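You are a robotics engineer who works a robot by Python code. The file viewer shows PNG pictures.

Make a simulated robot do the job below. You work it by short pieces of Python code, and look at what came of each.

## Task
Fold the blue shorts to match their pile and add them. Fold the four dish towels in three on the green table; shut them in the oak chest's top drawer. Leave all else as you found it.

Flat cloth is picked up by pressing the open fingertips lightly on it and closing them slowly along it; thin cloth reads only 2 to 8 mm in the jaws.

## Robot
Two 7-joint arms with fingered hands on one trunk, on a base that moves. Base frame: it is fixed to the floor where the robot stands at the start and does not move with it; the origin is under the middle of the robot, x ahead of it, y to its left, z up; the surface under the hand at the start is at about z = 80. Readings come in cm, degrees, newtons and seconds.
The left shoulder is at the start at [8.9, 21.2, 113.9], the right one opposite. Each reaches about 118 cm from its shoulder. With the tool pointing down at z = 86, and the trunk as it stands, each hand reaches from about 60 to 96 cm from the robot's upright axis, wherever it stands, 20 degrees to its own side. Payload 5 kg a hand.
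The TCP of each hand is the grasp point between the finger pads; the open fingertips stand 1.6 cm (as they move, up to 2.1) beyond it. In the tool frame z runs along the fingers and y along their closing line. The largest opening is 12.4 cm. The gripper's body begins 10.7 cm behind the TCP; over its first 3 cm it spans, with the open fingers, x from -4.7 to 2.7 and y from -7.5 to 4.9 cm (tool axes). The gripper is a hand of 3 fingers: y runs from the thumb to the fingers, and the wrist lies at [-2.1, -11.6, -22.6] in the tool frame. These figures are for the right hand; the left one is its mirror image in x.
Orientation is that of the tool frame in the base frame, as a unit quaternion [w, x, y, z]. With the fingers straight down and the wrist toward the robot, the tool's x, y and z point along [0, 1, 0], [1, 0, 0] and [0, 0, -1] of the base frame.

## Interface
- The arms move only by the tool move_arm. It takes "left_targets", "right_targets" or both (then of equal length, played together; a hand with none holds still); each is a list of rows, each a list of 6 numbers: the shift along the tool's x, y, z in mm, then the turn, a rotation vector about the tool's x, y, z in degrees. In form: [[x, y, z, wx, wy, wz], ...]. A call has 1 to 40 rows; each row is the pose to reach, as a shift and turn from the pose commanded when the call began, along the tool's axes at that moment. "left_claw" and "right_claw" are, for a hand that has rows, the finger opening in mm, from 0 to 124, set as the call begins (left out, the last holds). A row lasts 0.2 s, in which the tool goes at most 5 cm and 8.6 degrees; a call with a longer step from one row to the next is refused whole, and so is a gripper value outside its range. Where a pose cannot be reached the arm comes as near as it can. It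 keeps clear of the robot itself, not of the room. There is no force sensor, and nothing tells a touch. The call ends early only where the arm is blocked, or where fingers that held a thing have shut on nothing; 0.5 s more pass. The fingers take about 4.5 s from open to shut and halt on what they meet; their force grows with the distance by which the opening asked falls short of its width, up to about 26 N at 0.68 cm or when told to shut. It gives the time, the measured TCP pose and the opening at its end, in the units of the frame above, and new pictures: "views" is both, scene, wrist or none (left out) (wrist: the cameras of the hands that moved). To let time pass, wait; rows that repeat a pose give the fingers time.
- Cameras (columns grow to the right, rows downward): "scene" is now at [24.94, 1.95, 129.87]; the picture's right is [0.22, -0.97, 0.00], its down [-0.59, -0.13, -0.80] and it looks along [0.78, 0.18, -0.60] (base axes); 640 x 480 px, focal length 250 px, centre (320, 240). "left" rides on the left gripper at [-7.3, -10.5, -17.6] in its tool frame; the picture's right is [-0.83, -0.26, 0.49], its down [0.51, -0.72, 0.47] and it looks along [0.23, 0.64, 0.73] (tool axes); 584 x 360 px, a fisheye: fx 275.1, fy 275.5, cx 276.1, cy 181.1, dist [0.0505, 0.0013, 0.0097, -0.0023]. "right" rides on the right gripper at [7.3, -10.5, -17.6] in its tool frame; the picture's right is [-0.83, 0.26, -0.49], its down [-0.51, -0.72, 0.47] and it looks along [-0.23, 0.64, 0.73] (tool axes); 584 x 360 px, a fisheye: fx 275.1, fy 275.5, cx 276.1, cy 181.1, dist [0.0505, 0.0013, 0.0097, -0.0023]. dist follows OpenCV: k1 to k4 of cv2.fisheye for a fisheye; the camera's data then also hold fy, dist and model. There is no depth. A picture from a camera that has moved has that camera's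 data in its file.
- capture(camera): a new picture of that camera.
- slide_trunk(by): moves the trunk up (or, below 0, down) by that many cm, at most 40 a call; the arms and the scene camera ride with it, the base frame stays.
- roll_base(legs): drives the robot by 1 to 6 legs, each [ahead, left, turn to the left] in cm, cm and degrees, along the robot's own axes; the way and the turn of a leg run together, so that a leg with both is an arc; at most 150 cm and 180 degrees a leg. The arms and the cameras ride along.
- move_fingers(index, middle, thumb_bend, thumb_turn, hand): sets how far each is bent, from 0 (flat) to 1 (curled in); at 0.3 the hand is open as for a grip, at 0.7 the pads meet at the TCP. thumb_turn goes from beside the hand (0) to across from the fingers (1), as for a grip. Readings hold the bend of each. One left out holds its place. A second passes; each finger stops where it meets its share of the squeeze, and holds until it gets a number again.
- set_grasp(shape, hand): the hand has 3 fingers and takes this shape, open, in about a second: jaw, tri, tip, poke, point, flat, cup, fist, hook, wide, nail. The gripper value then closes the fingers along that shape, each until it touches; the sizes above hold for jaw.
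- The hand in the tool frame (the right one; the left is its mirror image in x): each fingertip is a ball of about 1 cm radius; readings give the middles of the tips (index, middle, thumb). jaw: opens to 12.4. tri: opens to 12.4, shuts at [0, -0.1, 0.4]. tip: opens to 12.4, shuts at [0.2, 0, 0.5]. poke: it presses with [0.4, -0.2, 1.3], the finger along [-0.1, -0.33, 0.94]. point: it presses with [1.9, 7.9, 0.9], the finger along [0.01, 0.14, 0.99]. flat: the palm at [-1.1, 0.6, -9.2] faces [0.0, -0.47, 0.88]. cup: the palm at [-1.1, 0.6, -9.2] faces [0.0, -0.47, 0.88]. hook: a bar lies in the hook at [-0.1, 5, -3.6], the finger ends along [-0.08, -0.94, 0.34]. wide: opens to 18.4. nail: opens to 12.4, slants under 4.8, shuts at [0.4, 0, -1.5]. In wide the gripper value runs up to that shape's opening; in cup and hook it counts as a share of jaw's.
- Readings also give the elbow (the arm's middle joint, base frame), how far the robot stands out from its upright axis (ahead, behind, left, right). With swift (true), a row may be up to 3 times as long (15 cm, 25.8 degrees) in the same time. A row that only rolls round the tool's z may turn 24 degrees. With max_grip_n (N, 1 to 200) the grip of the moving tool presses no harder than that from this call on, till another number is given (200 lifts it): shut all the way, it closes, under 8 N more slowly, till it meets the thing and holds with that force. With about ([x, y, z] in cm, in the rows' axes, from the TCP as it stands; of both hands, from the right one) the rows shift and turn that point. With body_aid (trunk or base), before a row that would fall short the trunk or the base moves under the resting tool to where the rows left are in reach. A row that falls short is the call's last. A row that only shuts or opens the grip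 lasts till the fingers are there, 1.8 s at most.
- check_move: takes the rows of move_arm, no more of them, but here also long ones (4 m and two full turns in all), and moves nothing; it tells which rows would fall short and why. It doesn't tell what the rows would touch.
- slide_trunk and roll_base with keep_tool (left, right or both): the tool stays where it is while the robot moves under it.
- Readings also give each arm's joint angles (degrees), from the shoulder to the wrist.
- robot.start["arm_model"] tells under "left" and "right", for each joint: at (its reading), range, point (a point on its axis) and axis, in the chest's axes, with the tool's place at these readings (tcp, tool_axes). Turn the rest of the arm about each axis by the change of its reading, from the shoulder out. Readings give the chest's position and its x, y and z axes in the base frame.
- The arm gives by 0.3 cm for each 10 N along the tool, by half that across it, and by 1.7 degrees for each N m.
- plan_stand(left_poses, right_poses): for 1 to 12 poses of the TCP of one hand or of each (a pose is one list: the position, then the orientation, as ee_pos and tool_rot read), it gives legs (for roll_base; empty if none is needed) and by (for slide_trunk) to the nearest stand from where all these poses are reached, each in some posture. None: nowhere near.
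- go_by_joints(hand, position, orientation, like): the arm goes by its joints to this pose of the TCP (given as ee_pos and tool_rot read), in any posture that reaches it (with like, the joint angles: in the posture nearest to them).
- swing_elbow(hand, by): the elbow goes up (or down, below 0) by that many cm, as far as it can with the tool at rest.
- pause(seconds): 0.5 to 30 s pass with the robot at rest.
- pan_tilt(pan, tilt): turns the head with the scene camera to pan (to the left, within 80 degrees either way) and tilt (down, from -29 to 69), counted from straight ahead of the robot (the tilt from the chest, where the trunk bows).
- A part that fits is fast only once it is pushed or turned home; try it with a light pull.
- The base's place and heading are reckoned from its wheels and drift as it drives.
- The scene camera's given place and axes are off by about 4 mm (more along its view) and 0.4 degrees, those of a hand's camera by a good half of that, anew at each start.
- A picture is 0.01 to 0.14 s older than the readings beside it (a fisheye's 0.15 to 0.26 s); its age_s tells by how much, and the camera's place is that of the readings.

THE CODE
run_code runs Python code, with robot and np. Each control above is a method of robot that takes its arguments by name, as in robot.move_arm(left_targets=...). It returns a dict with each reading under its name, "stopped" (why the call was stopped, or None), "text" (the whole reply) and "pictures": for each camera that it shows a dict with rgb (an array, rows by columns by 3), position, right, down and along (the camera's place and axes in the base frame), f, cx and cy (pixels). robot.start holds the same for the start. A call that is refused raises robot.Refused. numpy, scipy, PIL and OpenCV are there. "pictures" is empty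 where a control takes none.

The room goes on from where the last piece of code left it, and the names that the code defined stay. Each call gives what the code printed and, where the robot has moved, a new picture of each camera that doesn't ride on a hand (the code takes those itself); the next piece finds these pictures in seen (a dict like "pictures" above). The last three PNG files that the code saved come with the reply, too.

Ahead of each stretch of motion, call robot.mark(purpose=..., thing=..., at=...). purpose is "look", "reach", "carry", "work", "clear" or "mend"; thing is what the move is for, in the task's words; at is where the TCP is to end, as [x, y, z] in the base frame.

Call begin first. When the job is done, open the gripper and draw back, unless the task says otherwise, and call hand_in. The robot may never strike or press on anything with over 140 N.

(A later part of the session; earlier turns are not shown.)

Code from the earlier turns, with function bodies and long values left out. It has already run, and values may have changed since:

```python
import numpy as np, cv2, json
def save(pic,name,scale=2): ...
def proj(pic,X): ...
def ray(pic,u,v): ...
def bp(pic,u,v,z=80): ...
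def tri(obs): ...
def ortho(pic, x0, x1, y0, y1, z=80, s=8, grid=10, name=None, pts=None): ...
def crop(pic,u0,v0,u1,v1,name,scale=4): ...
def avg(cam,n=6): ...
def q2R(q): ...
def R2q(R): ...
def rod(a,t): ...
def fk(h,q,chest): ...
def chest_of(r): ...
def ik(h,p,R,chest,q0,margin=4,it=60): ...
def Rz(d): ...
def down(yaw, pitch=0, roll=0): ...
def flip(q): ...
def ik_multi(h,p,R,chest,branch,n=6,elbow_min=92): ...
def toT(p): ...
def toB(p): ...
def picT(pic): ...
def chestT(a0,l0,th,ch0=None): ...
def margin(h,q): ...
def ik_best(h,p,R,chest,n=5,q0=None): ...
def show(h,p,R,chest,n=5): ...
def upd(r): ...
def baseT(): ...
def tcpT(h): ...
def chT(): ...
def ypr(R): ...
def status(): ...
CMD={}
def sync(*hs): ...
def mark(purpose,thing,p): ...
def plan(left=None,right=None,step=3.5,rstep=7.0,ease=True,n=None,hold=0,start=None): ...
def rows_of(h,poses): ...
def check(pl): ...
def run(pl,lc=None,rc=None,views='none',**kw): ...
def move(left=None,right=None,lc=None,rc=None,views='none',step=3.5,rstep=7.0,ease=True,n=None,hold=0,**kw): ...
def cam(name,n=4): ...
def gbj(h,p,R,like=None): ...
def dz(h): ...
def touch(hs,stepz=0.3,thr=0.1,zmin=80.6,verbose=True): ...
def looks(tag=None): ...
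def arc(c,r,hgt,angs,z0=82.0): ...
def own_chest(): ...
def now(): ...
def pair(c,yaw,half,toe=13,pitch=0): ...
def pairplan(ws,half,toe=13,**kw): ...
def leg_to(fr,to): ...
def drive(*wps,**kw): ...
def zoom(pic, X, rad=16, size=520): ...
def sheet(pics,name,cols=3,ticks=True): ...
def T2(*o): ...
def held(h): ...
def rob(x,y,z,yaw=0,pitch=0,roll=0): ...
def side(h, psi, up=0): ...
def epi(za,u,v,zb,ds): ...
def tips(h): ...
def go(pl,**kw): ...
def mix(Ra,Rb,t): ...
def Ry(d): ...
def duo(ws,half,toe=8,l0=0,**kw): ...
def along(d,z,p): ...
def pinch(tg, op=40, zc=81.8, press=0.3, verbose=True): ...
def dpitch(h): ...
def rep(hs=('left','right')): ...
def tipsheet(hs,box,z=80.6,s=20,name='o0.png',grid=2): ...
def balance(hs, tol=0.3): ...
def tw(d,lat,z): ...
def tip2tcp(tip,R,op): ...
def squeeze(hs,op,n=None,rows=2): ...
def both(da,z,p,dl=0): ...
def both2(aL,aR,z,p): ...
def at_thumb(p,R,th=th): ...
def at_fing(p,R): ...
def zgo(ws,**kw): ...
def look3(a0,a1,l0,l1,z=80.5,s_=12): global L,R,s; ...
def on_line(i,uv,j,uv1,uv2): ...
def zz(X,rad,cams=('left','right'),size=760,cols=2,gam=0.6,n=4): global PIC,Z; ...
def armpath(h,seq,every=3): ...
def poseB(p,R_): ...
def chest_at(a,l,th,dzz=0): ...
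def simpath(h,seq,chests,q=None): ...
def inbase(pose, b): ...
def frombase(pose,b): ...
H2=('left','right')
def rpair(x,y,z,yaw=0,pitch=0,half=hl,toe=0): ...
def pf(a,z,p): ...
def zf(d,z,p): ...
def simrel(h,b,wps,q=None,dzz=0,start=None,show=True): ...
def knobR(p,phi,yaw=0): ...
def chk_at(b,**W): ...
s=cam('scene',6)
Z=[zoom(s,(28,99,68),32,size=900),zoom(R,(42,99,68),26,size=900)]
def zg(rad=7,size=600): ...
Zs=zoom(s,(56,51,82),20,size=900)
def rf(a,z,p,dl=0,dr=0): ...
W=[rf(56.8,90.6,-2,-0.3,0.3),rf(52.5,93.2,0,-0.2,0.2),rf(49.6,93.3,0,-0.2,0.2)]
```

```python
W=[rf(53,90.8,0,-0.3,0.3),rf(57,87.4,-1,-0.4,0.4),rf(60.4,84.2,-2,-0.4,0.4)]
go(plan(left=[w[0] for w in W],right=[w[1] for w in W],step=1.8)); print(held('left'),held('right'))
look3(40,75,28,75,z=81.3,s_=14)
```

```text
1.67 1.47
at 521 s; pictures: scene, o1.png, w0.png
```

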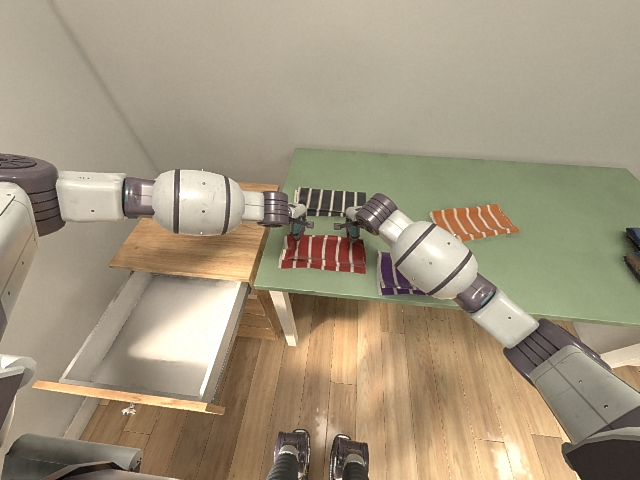

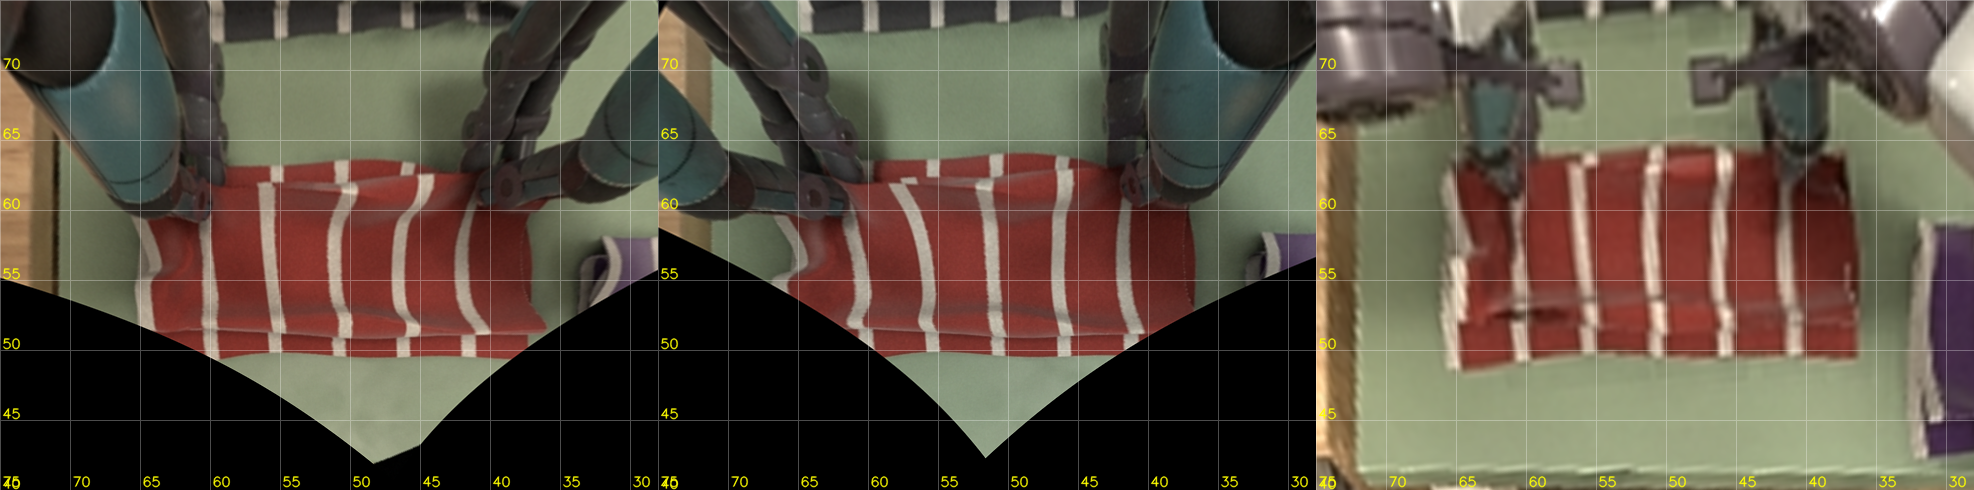

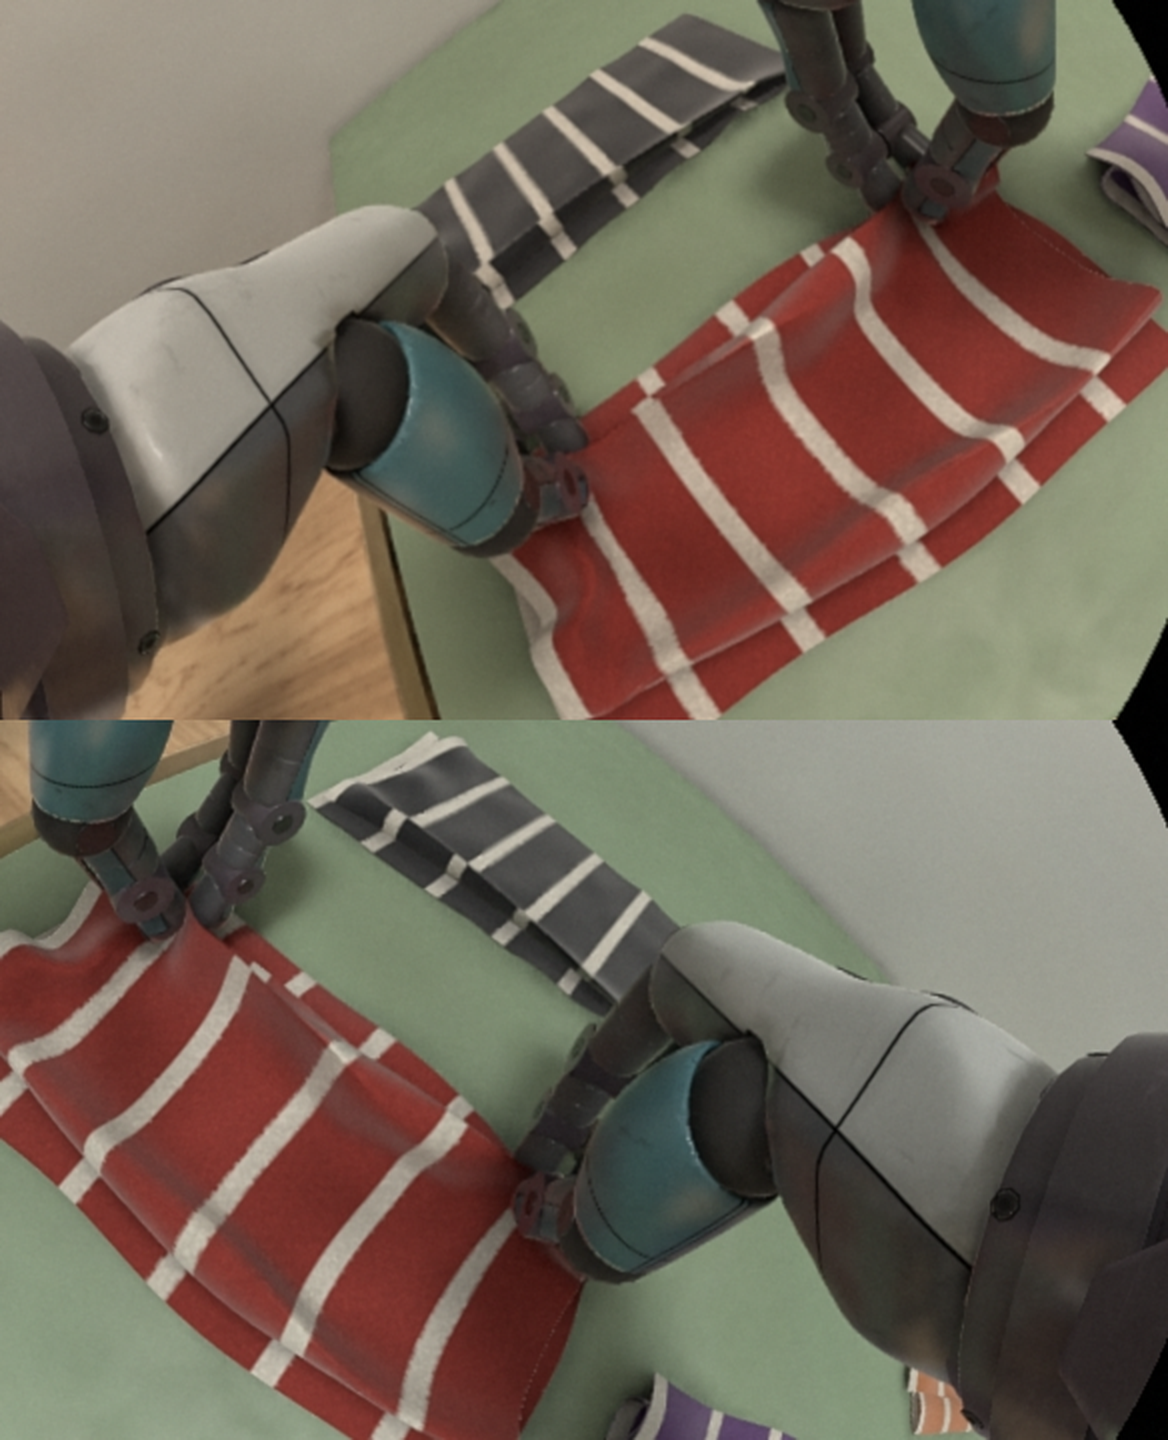

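```python
squeeze(H2,24,rows=1); sync()
W=[rf(60.8,86.5,-2,-0.3,0.3)]
go(plan(left=[w[0] for w in W],right=[w[1] for w in W],step=1.2,hold=4),lc=76,rc=76); status(); rep()
look3(40,75,28,75,z=81.3,s_=14)
```

```text
t 524.0 base [-5.1, 46.1, 0.1] chest [-6.1, 46.2, 137.6] bow 8.5 travel [-55.6, 0.8] stopped None
   left [60.53, 60.53, 86.4] [-6.0, -2.1, 0.0] w 7.71 q [84, 46, -107, 106, 34, -54, 79] elbow [30, 99, 127]
  right [61.05, 41.44, 86.6] [10.1, -2.1, 0.1] w 7.38 q [42, 28, -50, 103, 21, -76, 42] elbow [22, 5, 103]
    left z 86.40 dz 0.00 dpitch -0.11 w 7.71 tips y,z [(4.74, 0.44), (4.81, 0.48), (-4.86, 0.33)]
    right z 86.60 dz 0.00 dpitch -0.07 w 7.38 tips y,z [(4.69, 0.49), (4.84, 0.46), (-4.93, 0.44)]
at 524 s; pictures: scene, o1.png, w0.png
```

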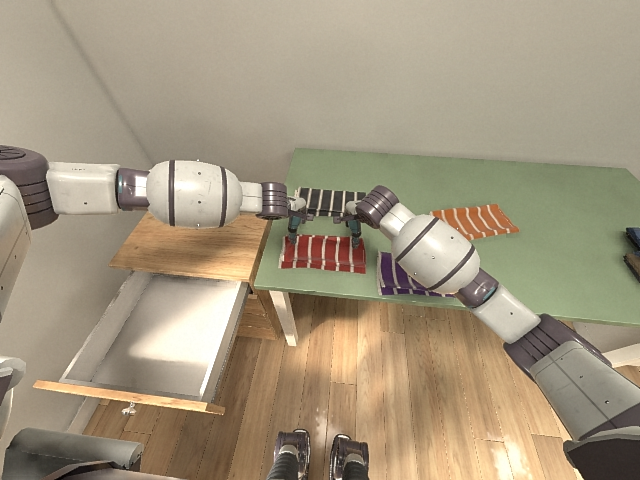

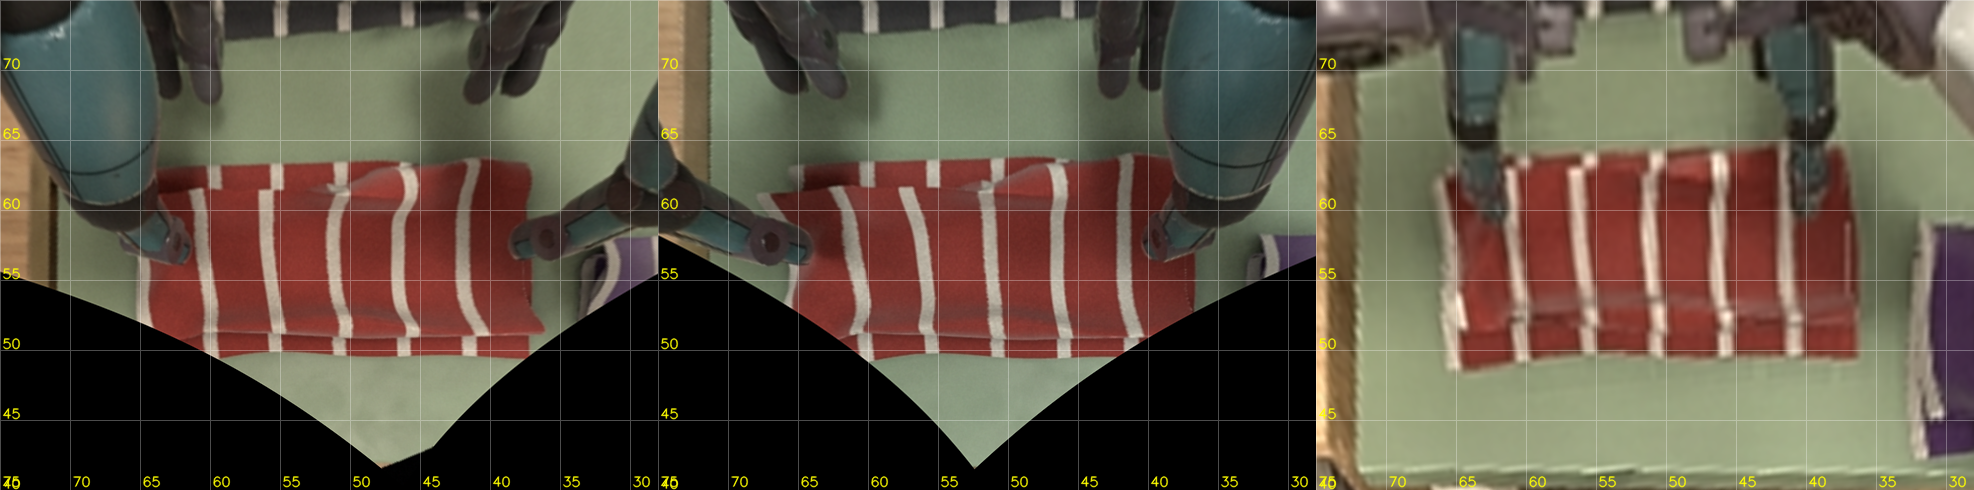

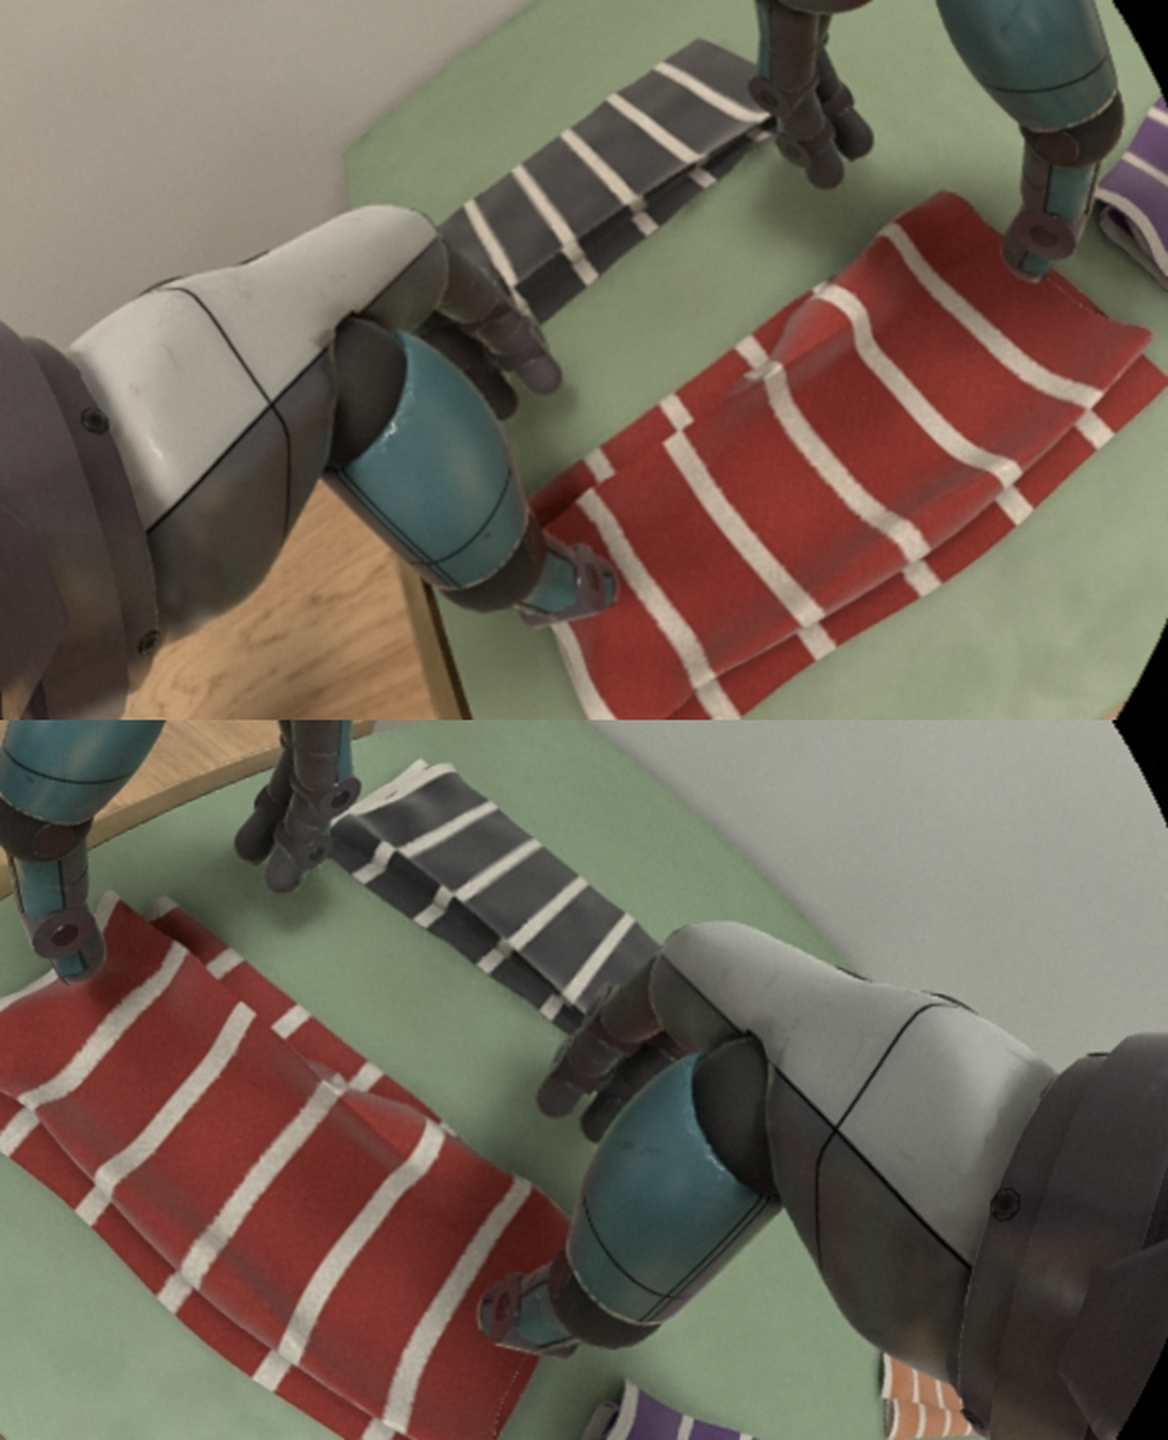

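```python
zz([np.array([60,61,82.]),np.array([61,42,82.]),np.array([60,61,82.]),np.array([61,42,82.])],9,cams=('left','right','right','left'),size=760,gam=0.55,n=8)
Zs=zoom(cam('scene',10),(57,51,82),19,size=900); save(Zs,'s0.png',1)
```

```text
at 524 s; pictures: z.png, s0.png
```

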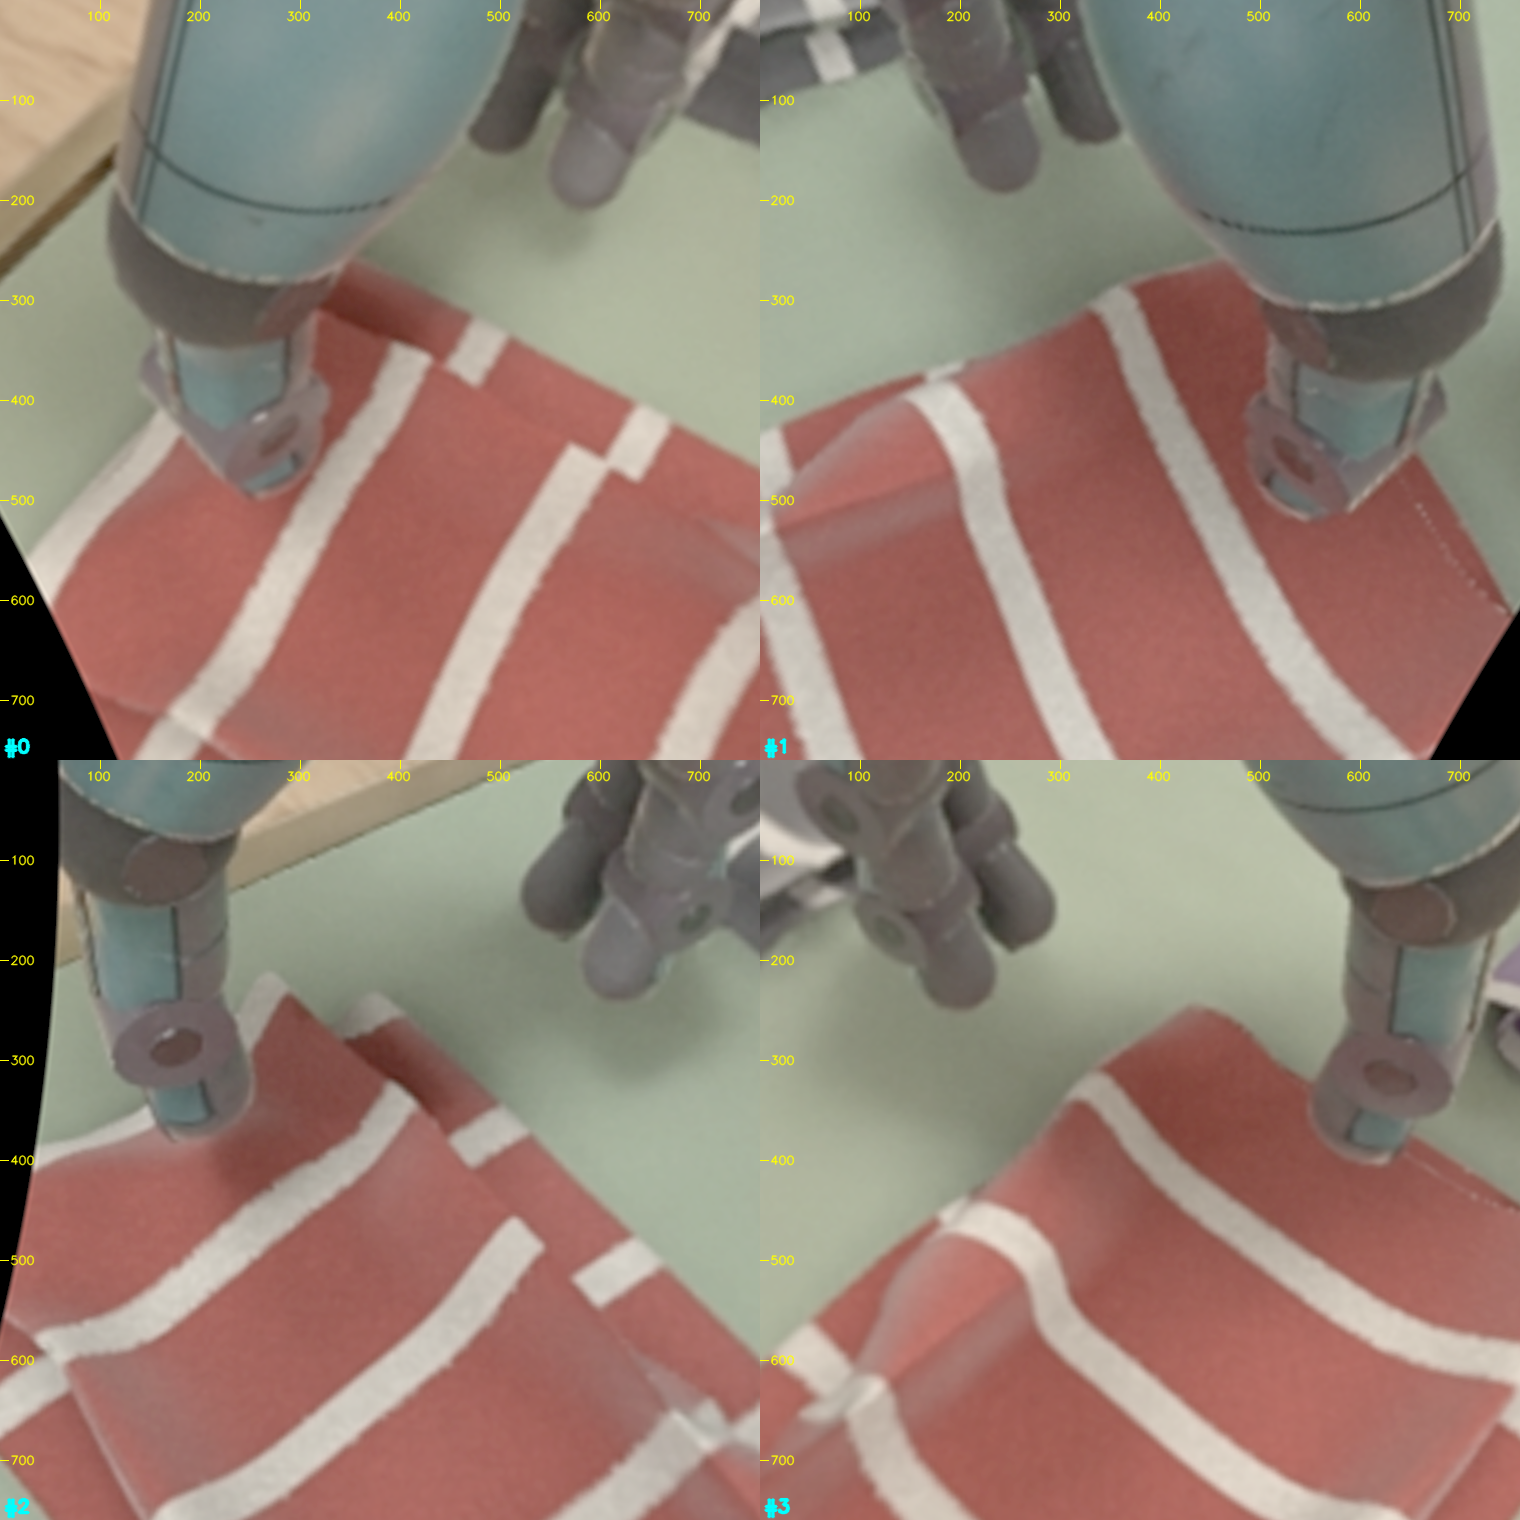

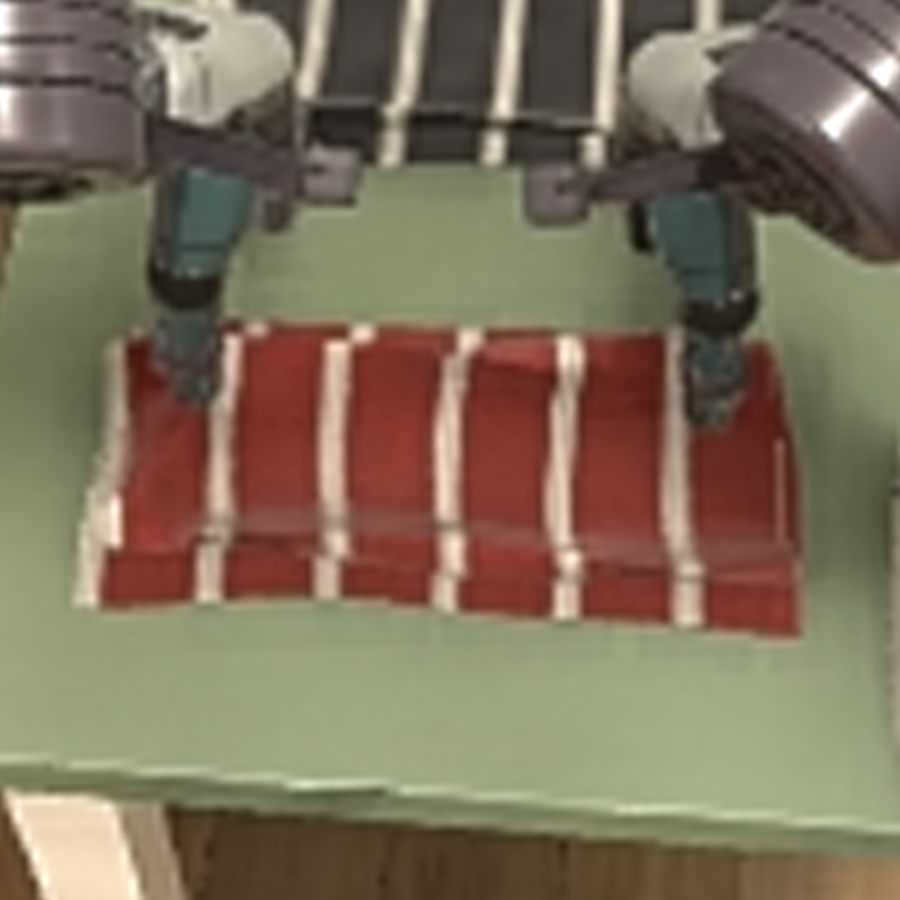

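```python
mark('reach','red dish towel',(60.5,51,81.6))
gl=np.array([60.4,60.5,81.4]); gr=np.array([60.6,41.5,81.65]); Rl=down(-6,-2.0); Rr=down(10,-2.0)
go(plan(left=[(gl,Rl)],right=[(gr,Rr)],step=1.0),lc=59,rc=63); rep()
squeeze(H2,24,6); rep(); zg(8,640)
```

```text
dev right [0.02 0.01 0.38]
    left z 81.61 dz 0.21 dpitch 0.21 w 5.94 tips y,z [(3.96, 0.4), (3.88, 0.45), (-3.98, 0.26)]
    right z 82.03 dz 0.38 dpitch 0.48 w 6.33 tips y,z [(4.15, 0.51), (4.05, 0.47), (-4.16, 0.34)]
  dev right [0.05 0.04 0.26]
    left z 81.53 dz 0.13 dpitch -0.04 w 2.48 tips y,z [(1.98, 0.49), (1.88, 0.41), (-1.92, 0.24)]
    right z 81.91 dz 0.26 dpitch 0.13 w 2.52 tips y,z [(1.89, 0.45), (2.03, 0.44), (-1.9, 0.17)]
at 528 s; pictures: scene, z.png
```

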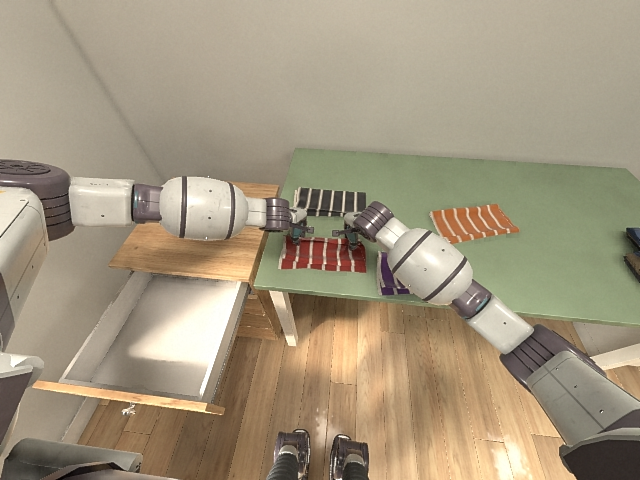

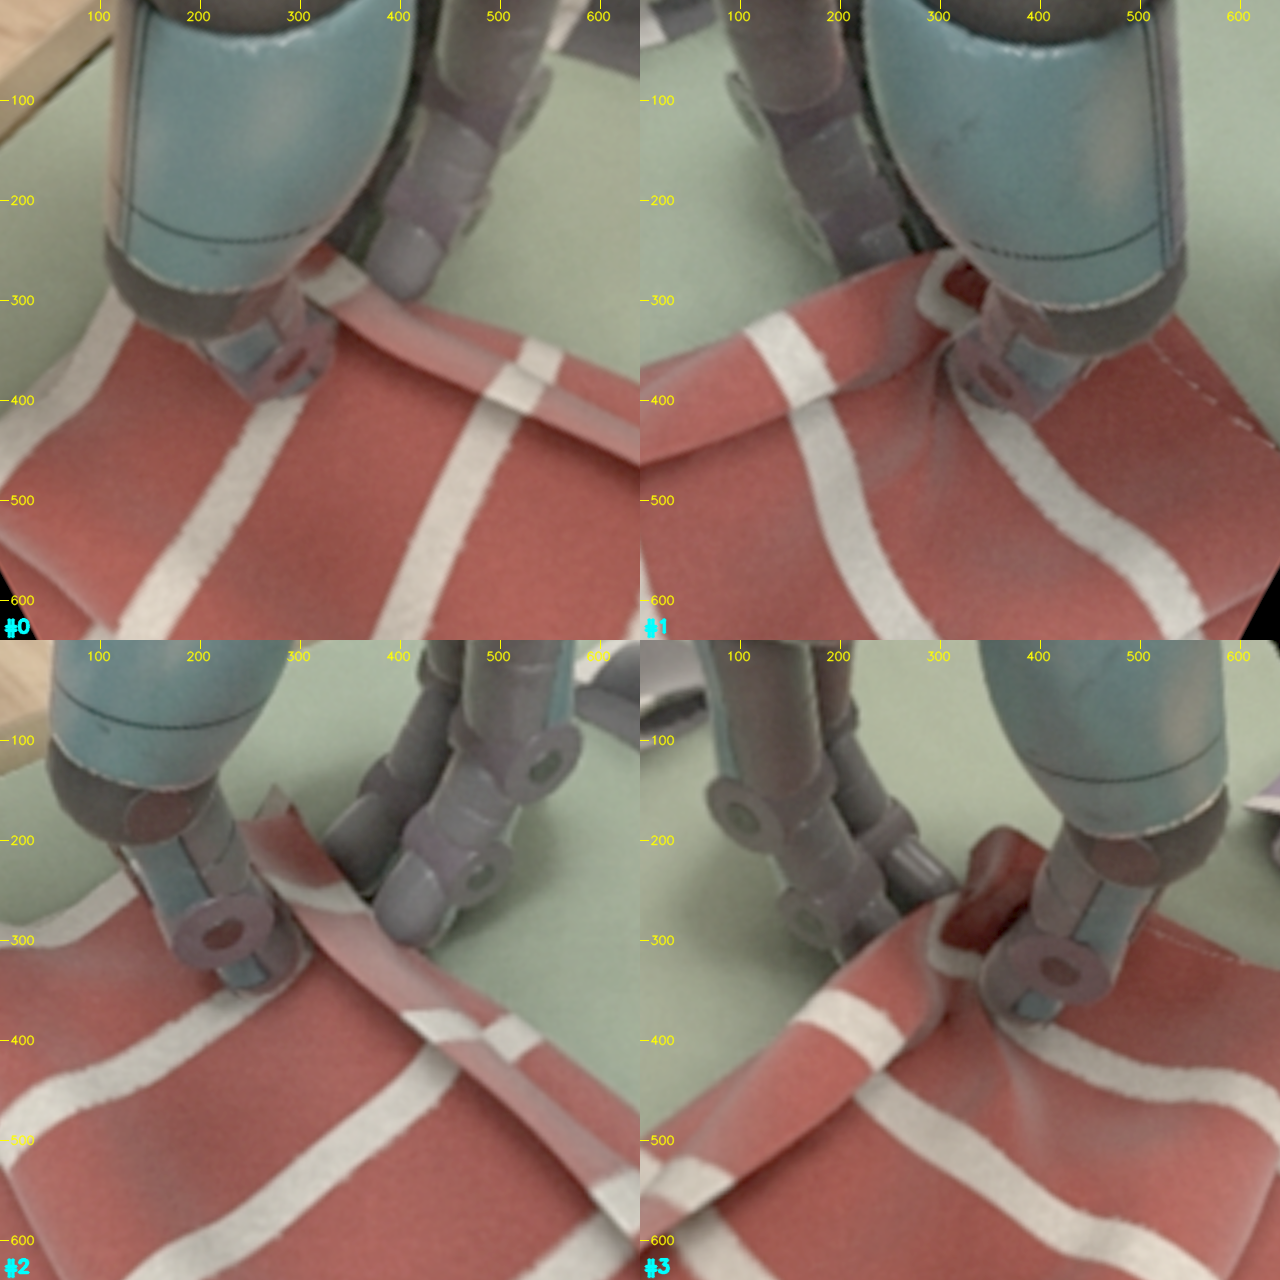

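```python
look3(40,75,28,75,z=80.6,s_=14)
```

```text
at 528 s; pictures: o1.png, w0.png
```

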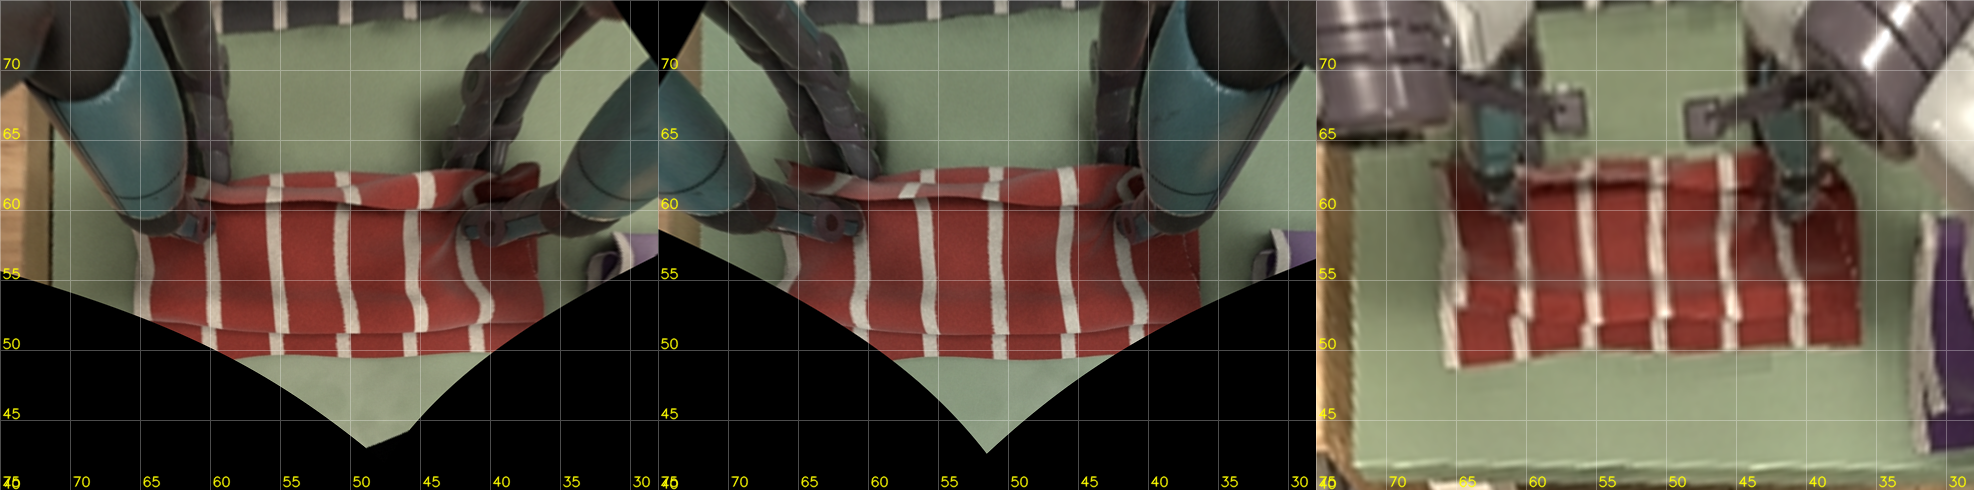

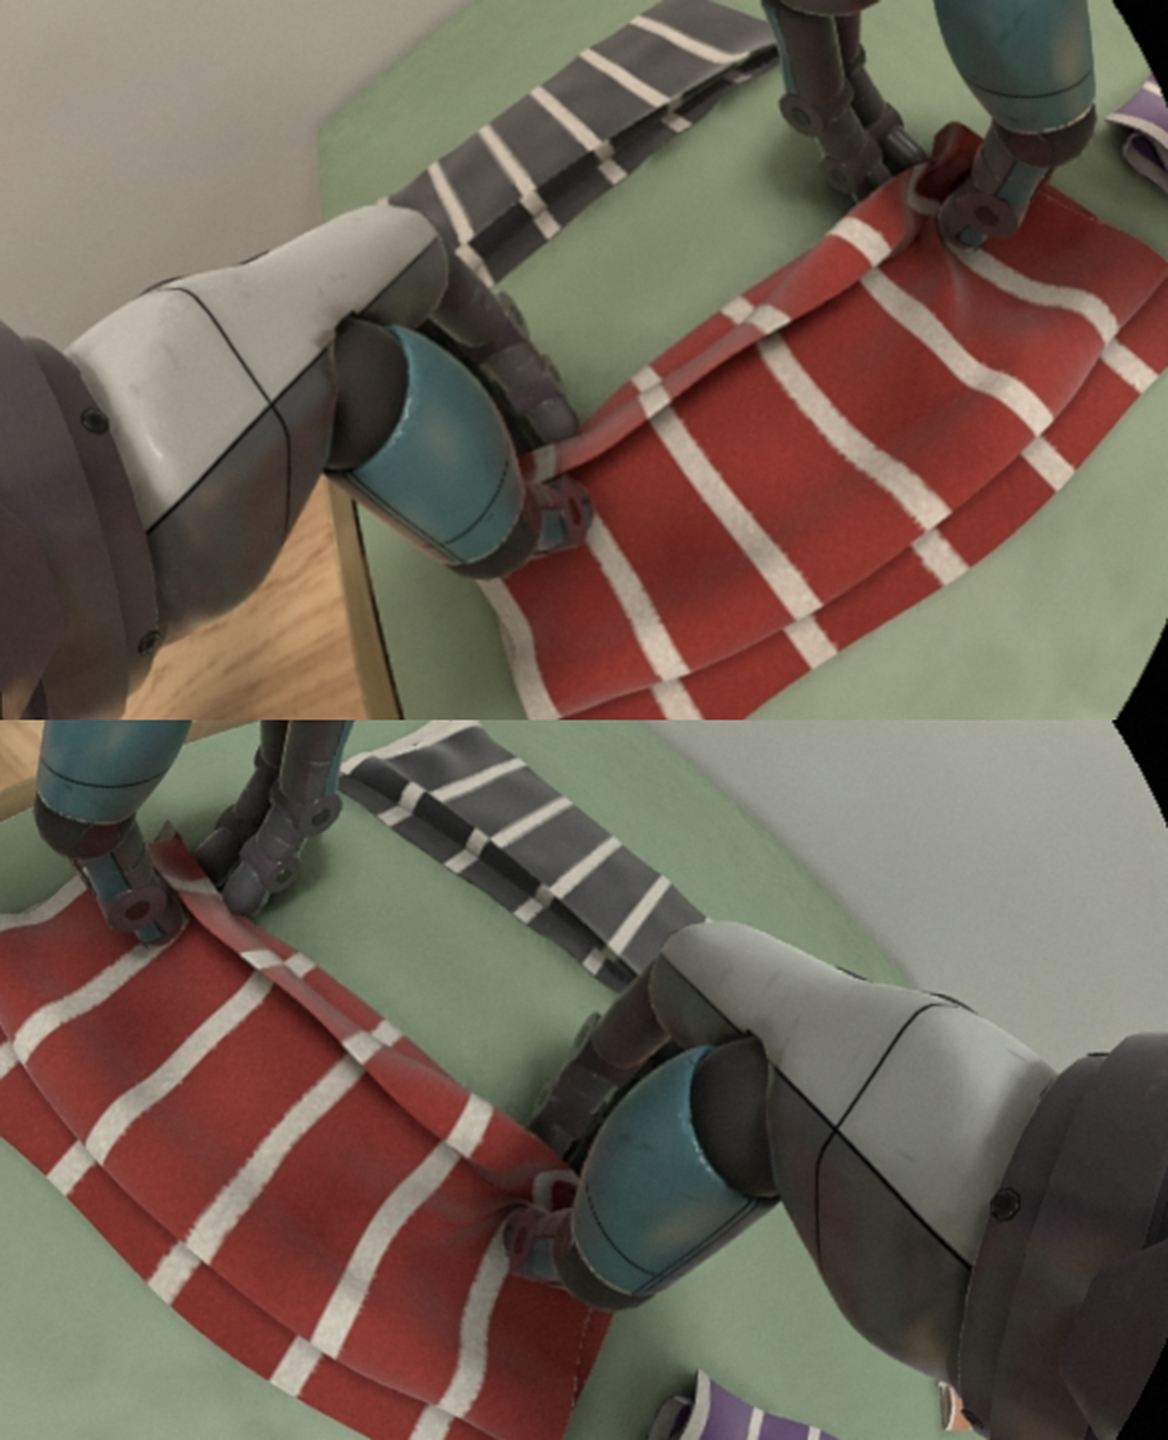

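```python
mark('mend','red dish towel',(58.8,51,81.6))
def back(h,d): p,R_=CMD[h]; y=R_[:,1]*[1,1,0]; return (p-d*y/np.linalg.norm(y),R_)
go(plan(left=[back('left',1.6)],right=[back('right',1.6)],n=5,ease=False),lc=52,rc=52,max_grip_n=200); rep()
look3(40,75,28,75,z=80.6,s_=14)
```

```text
dev left [ 0.12 -0.03  0.23]
  dev right [0.1  0.05 0.36]
    left z 81.63 dz 0.23 dpitch 0.29 w 5.51 tips y,z [(4.12, 0.54), (3.64, 0.51), (-3.71, 0.46)]
    right z 82.01 dz 0.36 dpitch 0.48 w 5.19 tips y,z [(3.95, 0.53), (3.49, 0.51), (-3.14, 0.3)]
at 530 s; pictures: scene, o1.png, w0.png
```

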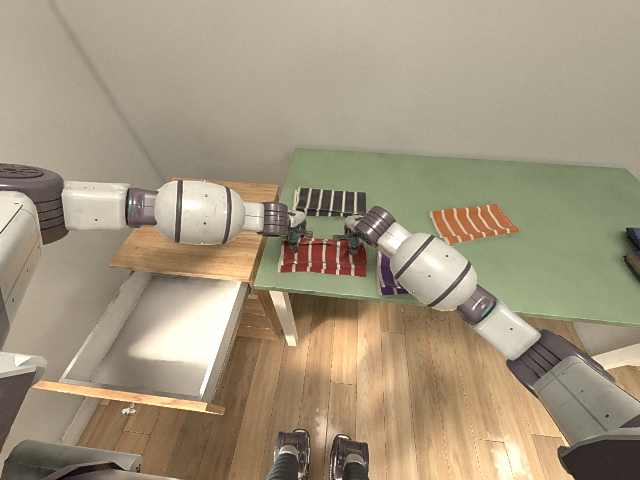

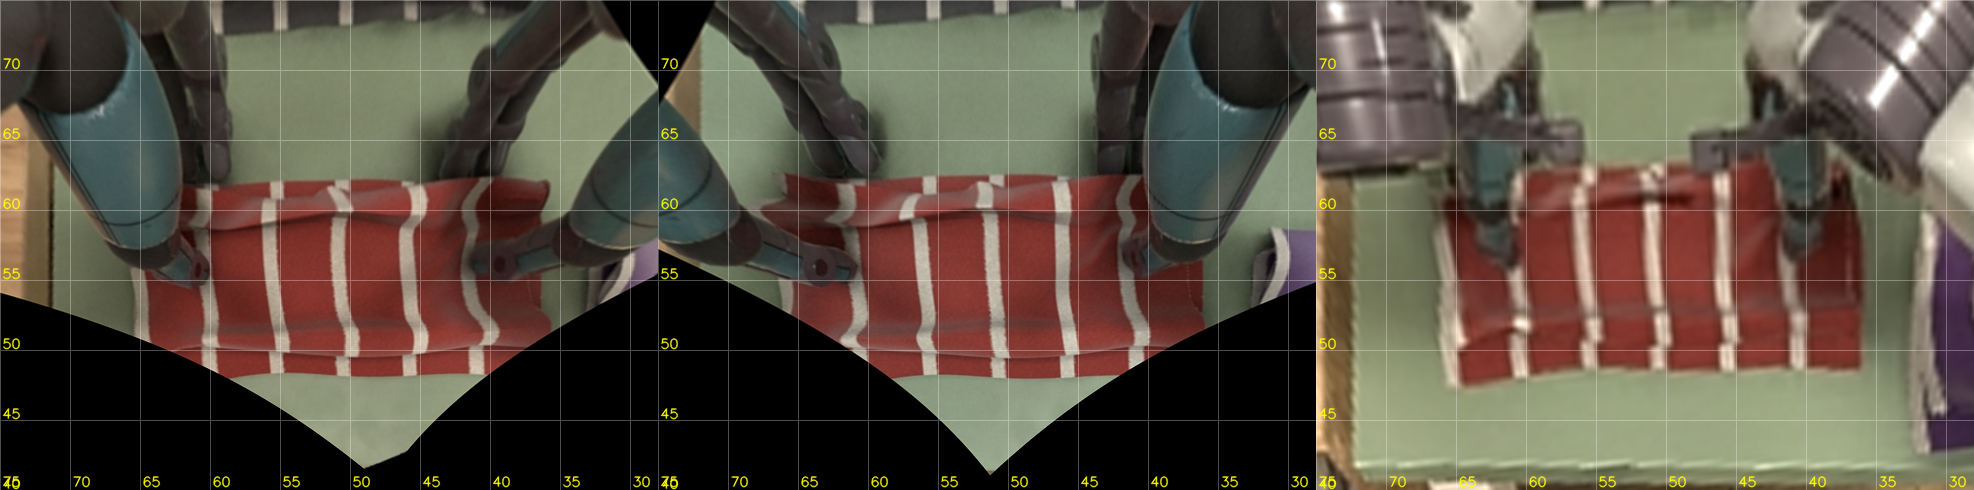

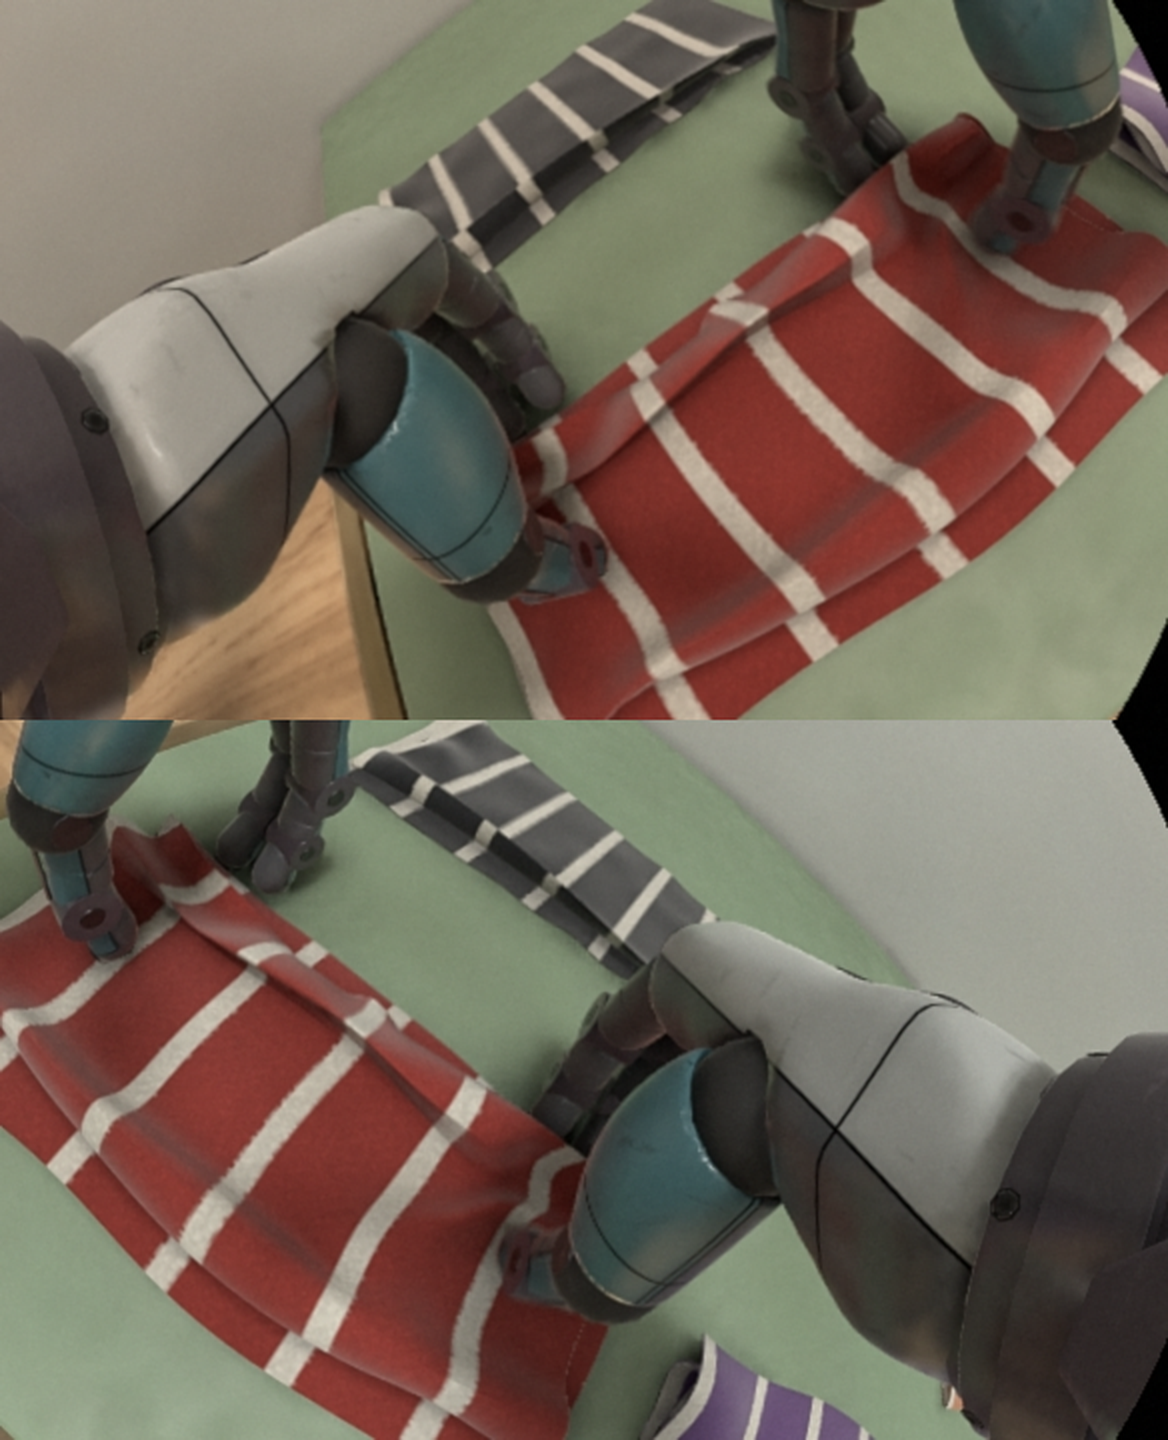

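```python
mark('mend','red dish towel',(59.6,51,82.8))
go(plan(left=[((59.3,60.6,82.7),down(-6,0))],right=[((59.9,41.4,82.9),down(10,0))],ease=False),max_grip_n=200)
squeeze(H2,0,200); print(held('left'),held('right')); rep(); zg(8,640)
```

```text
0.82 1.64
    left z 82.69 dz -0.01 dpitch -0.07 w 0.00 tips y,z [(0.3, 0.42), (0.13, 0.38), (-0.61, 0.43)]
    right z 82.95 dz 0.05 dpitch 0.00 w 0.00 tips y,z [(0.74, 0.5), (0.44, 0.53), (-1.05, 0.45)]
at 534 s; pictures: scene, z.png
```

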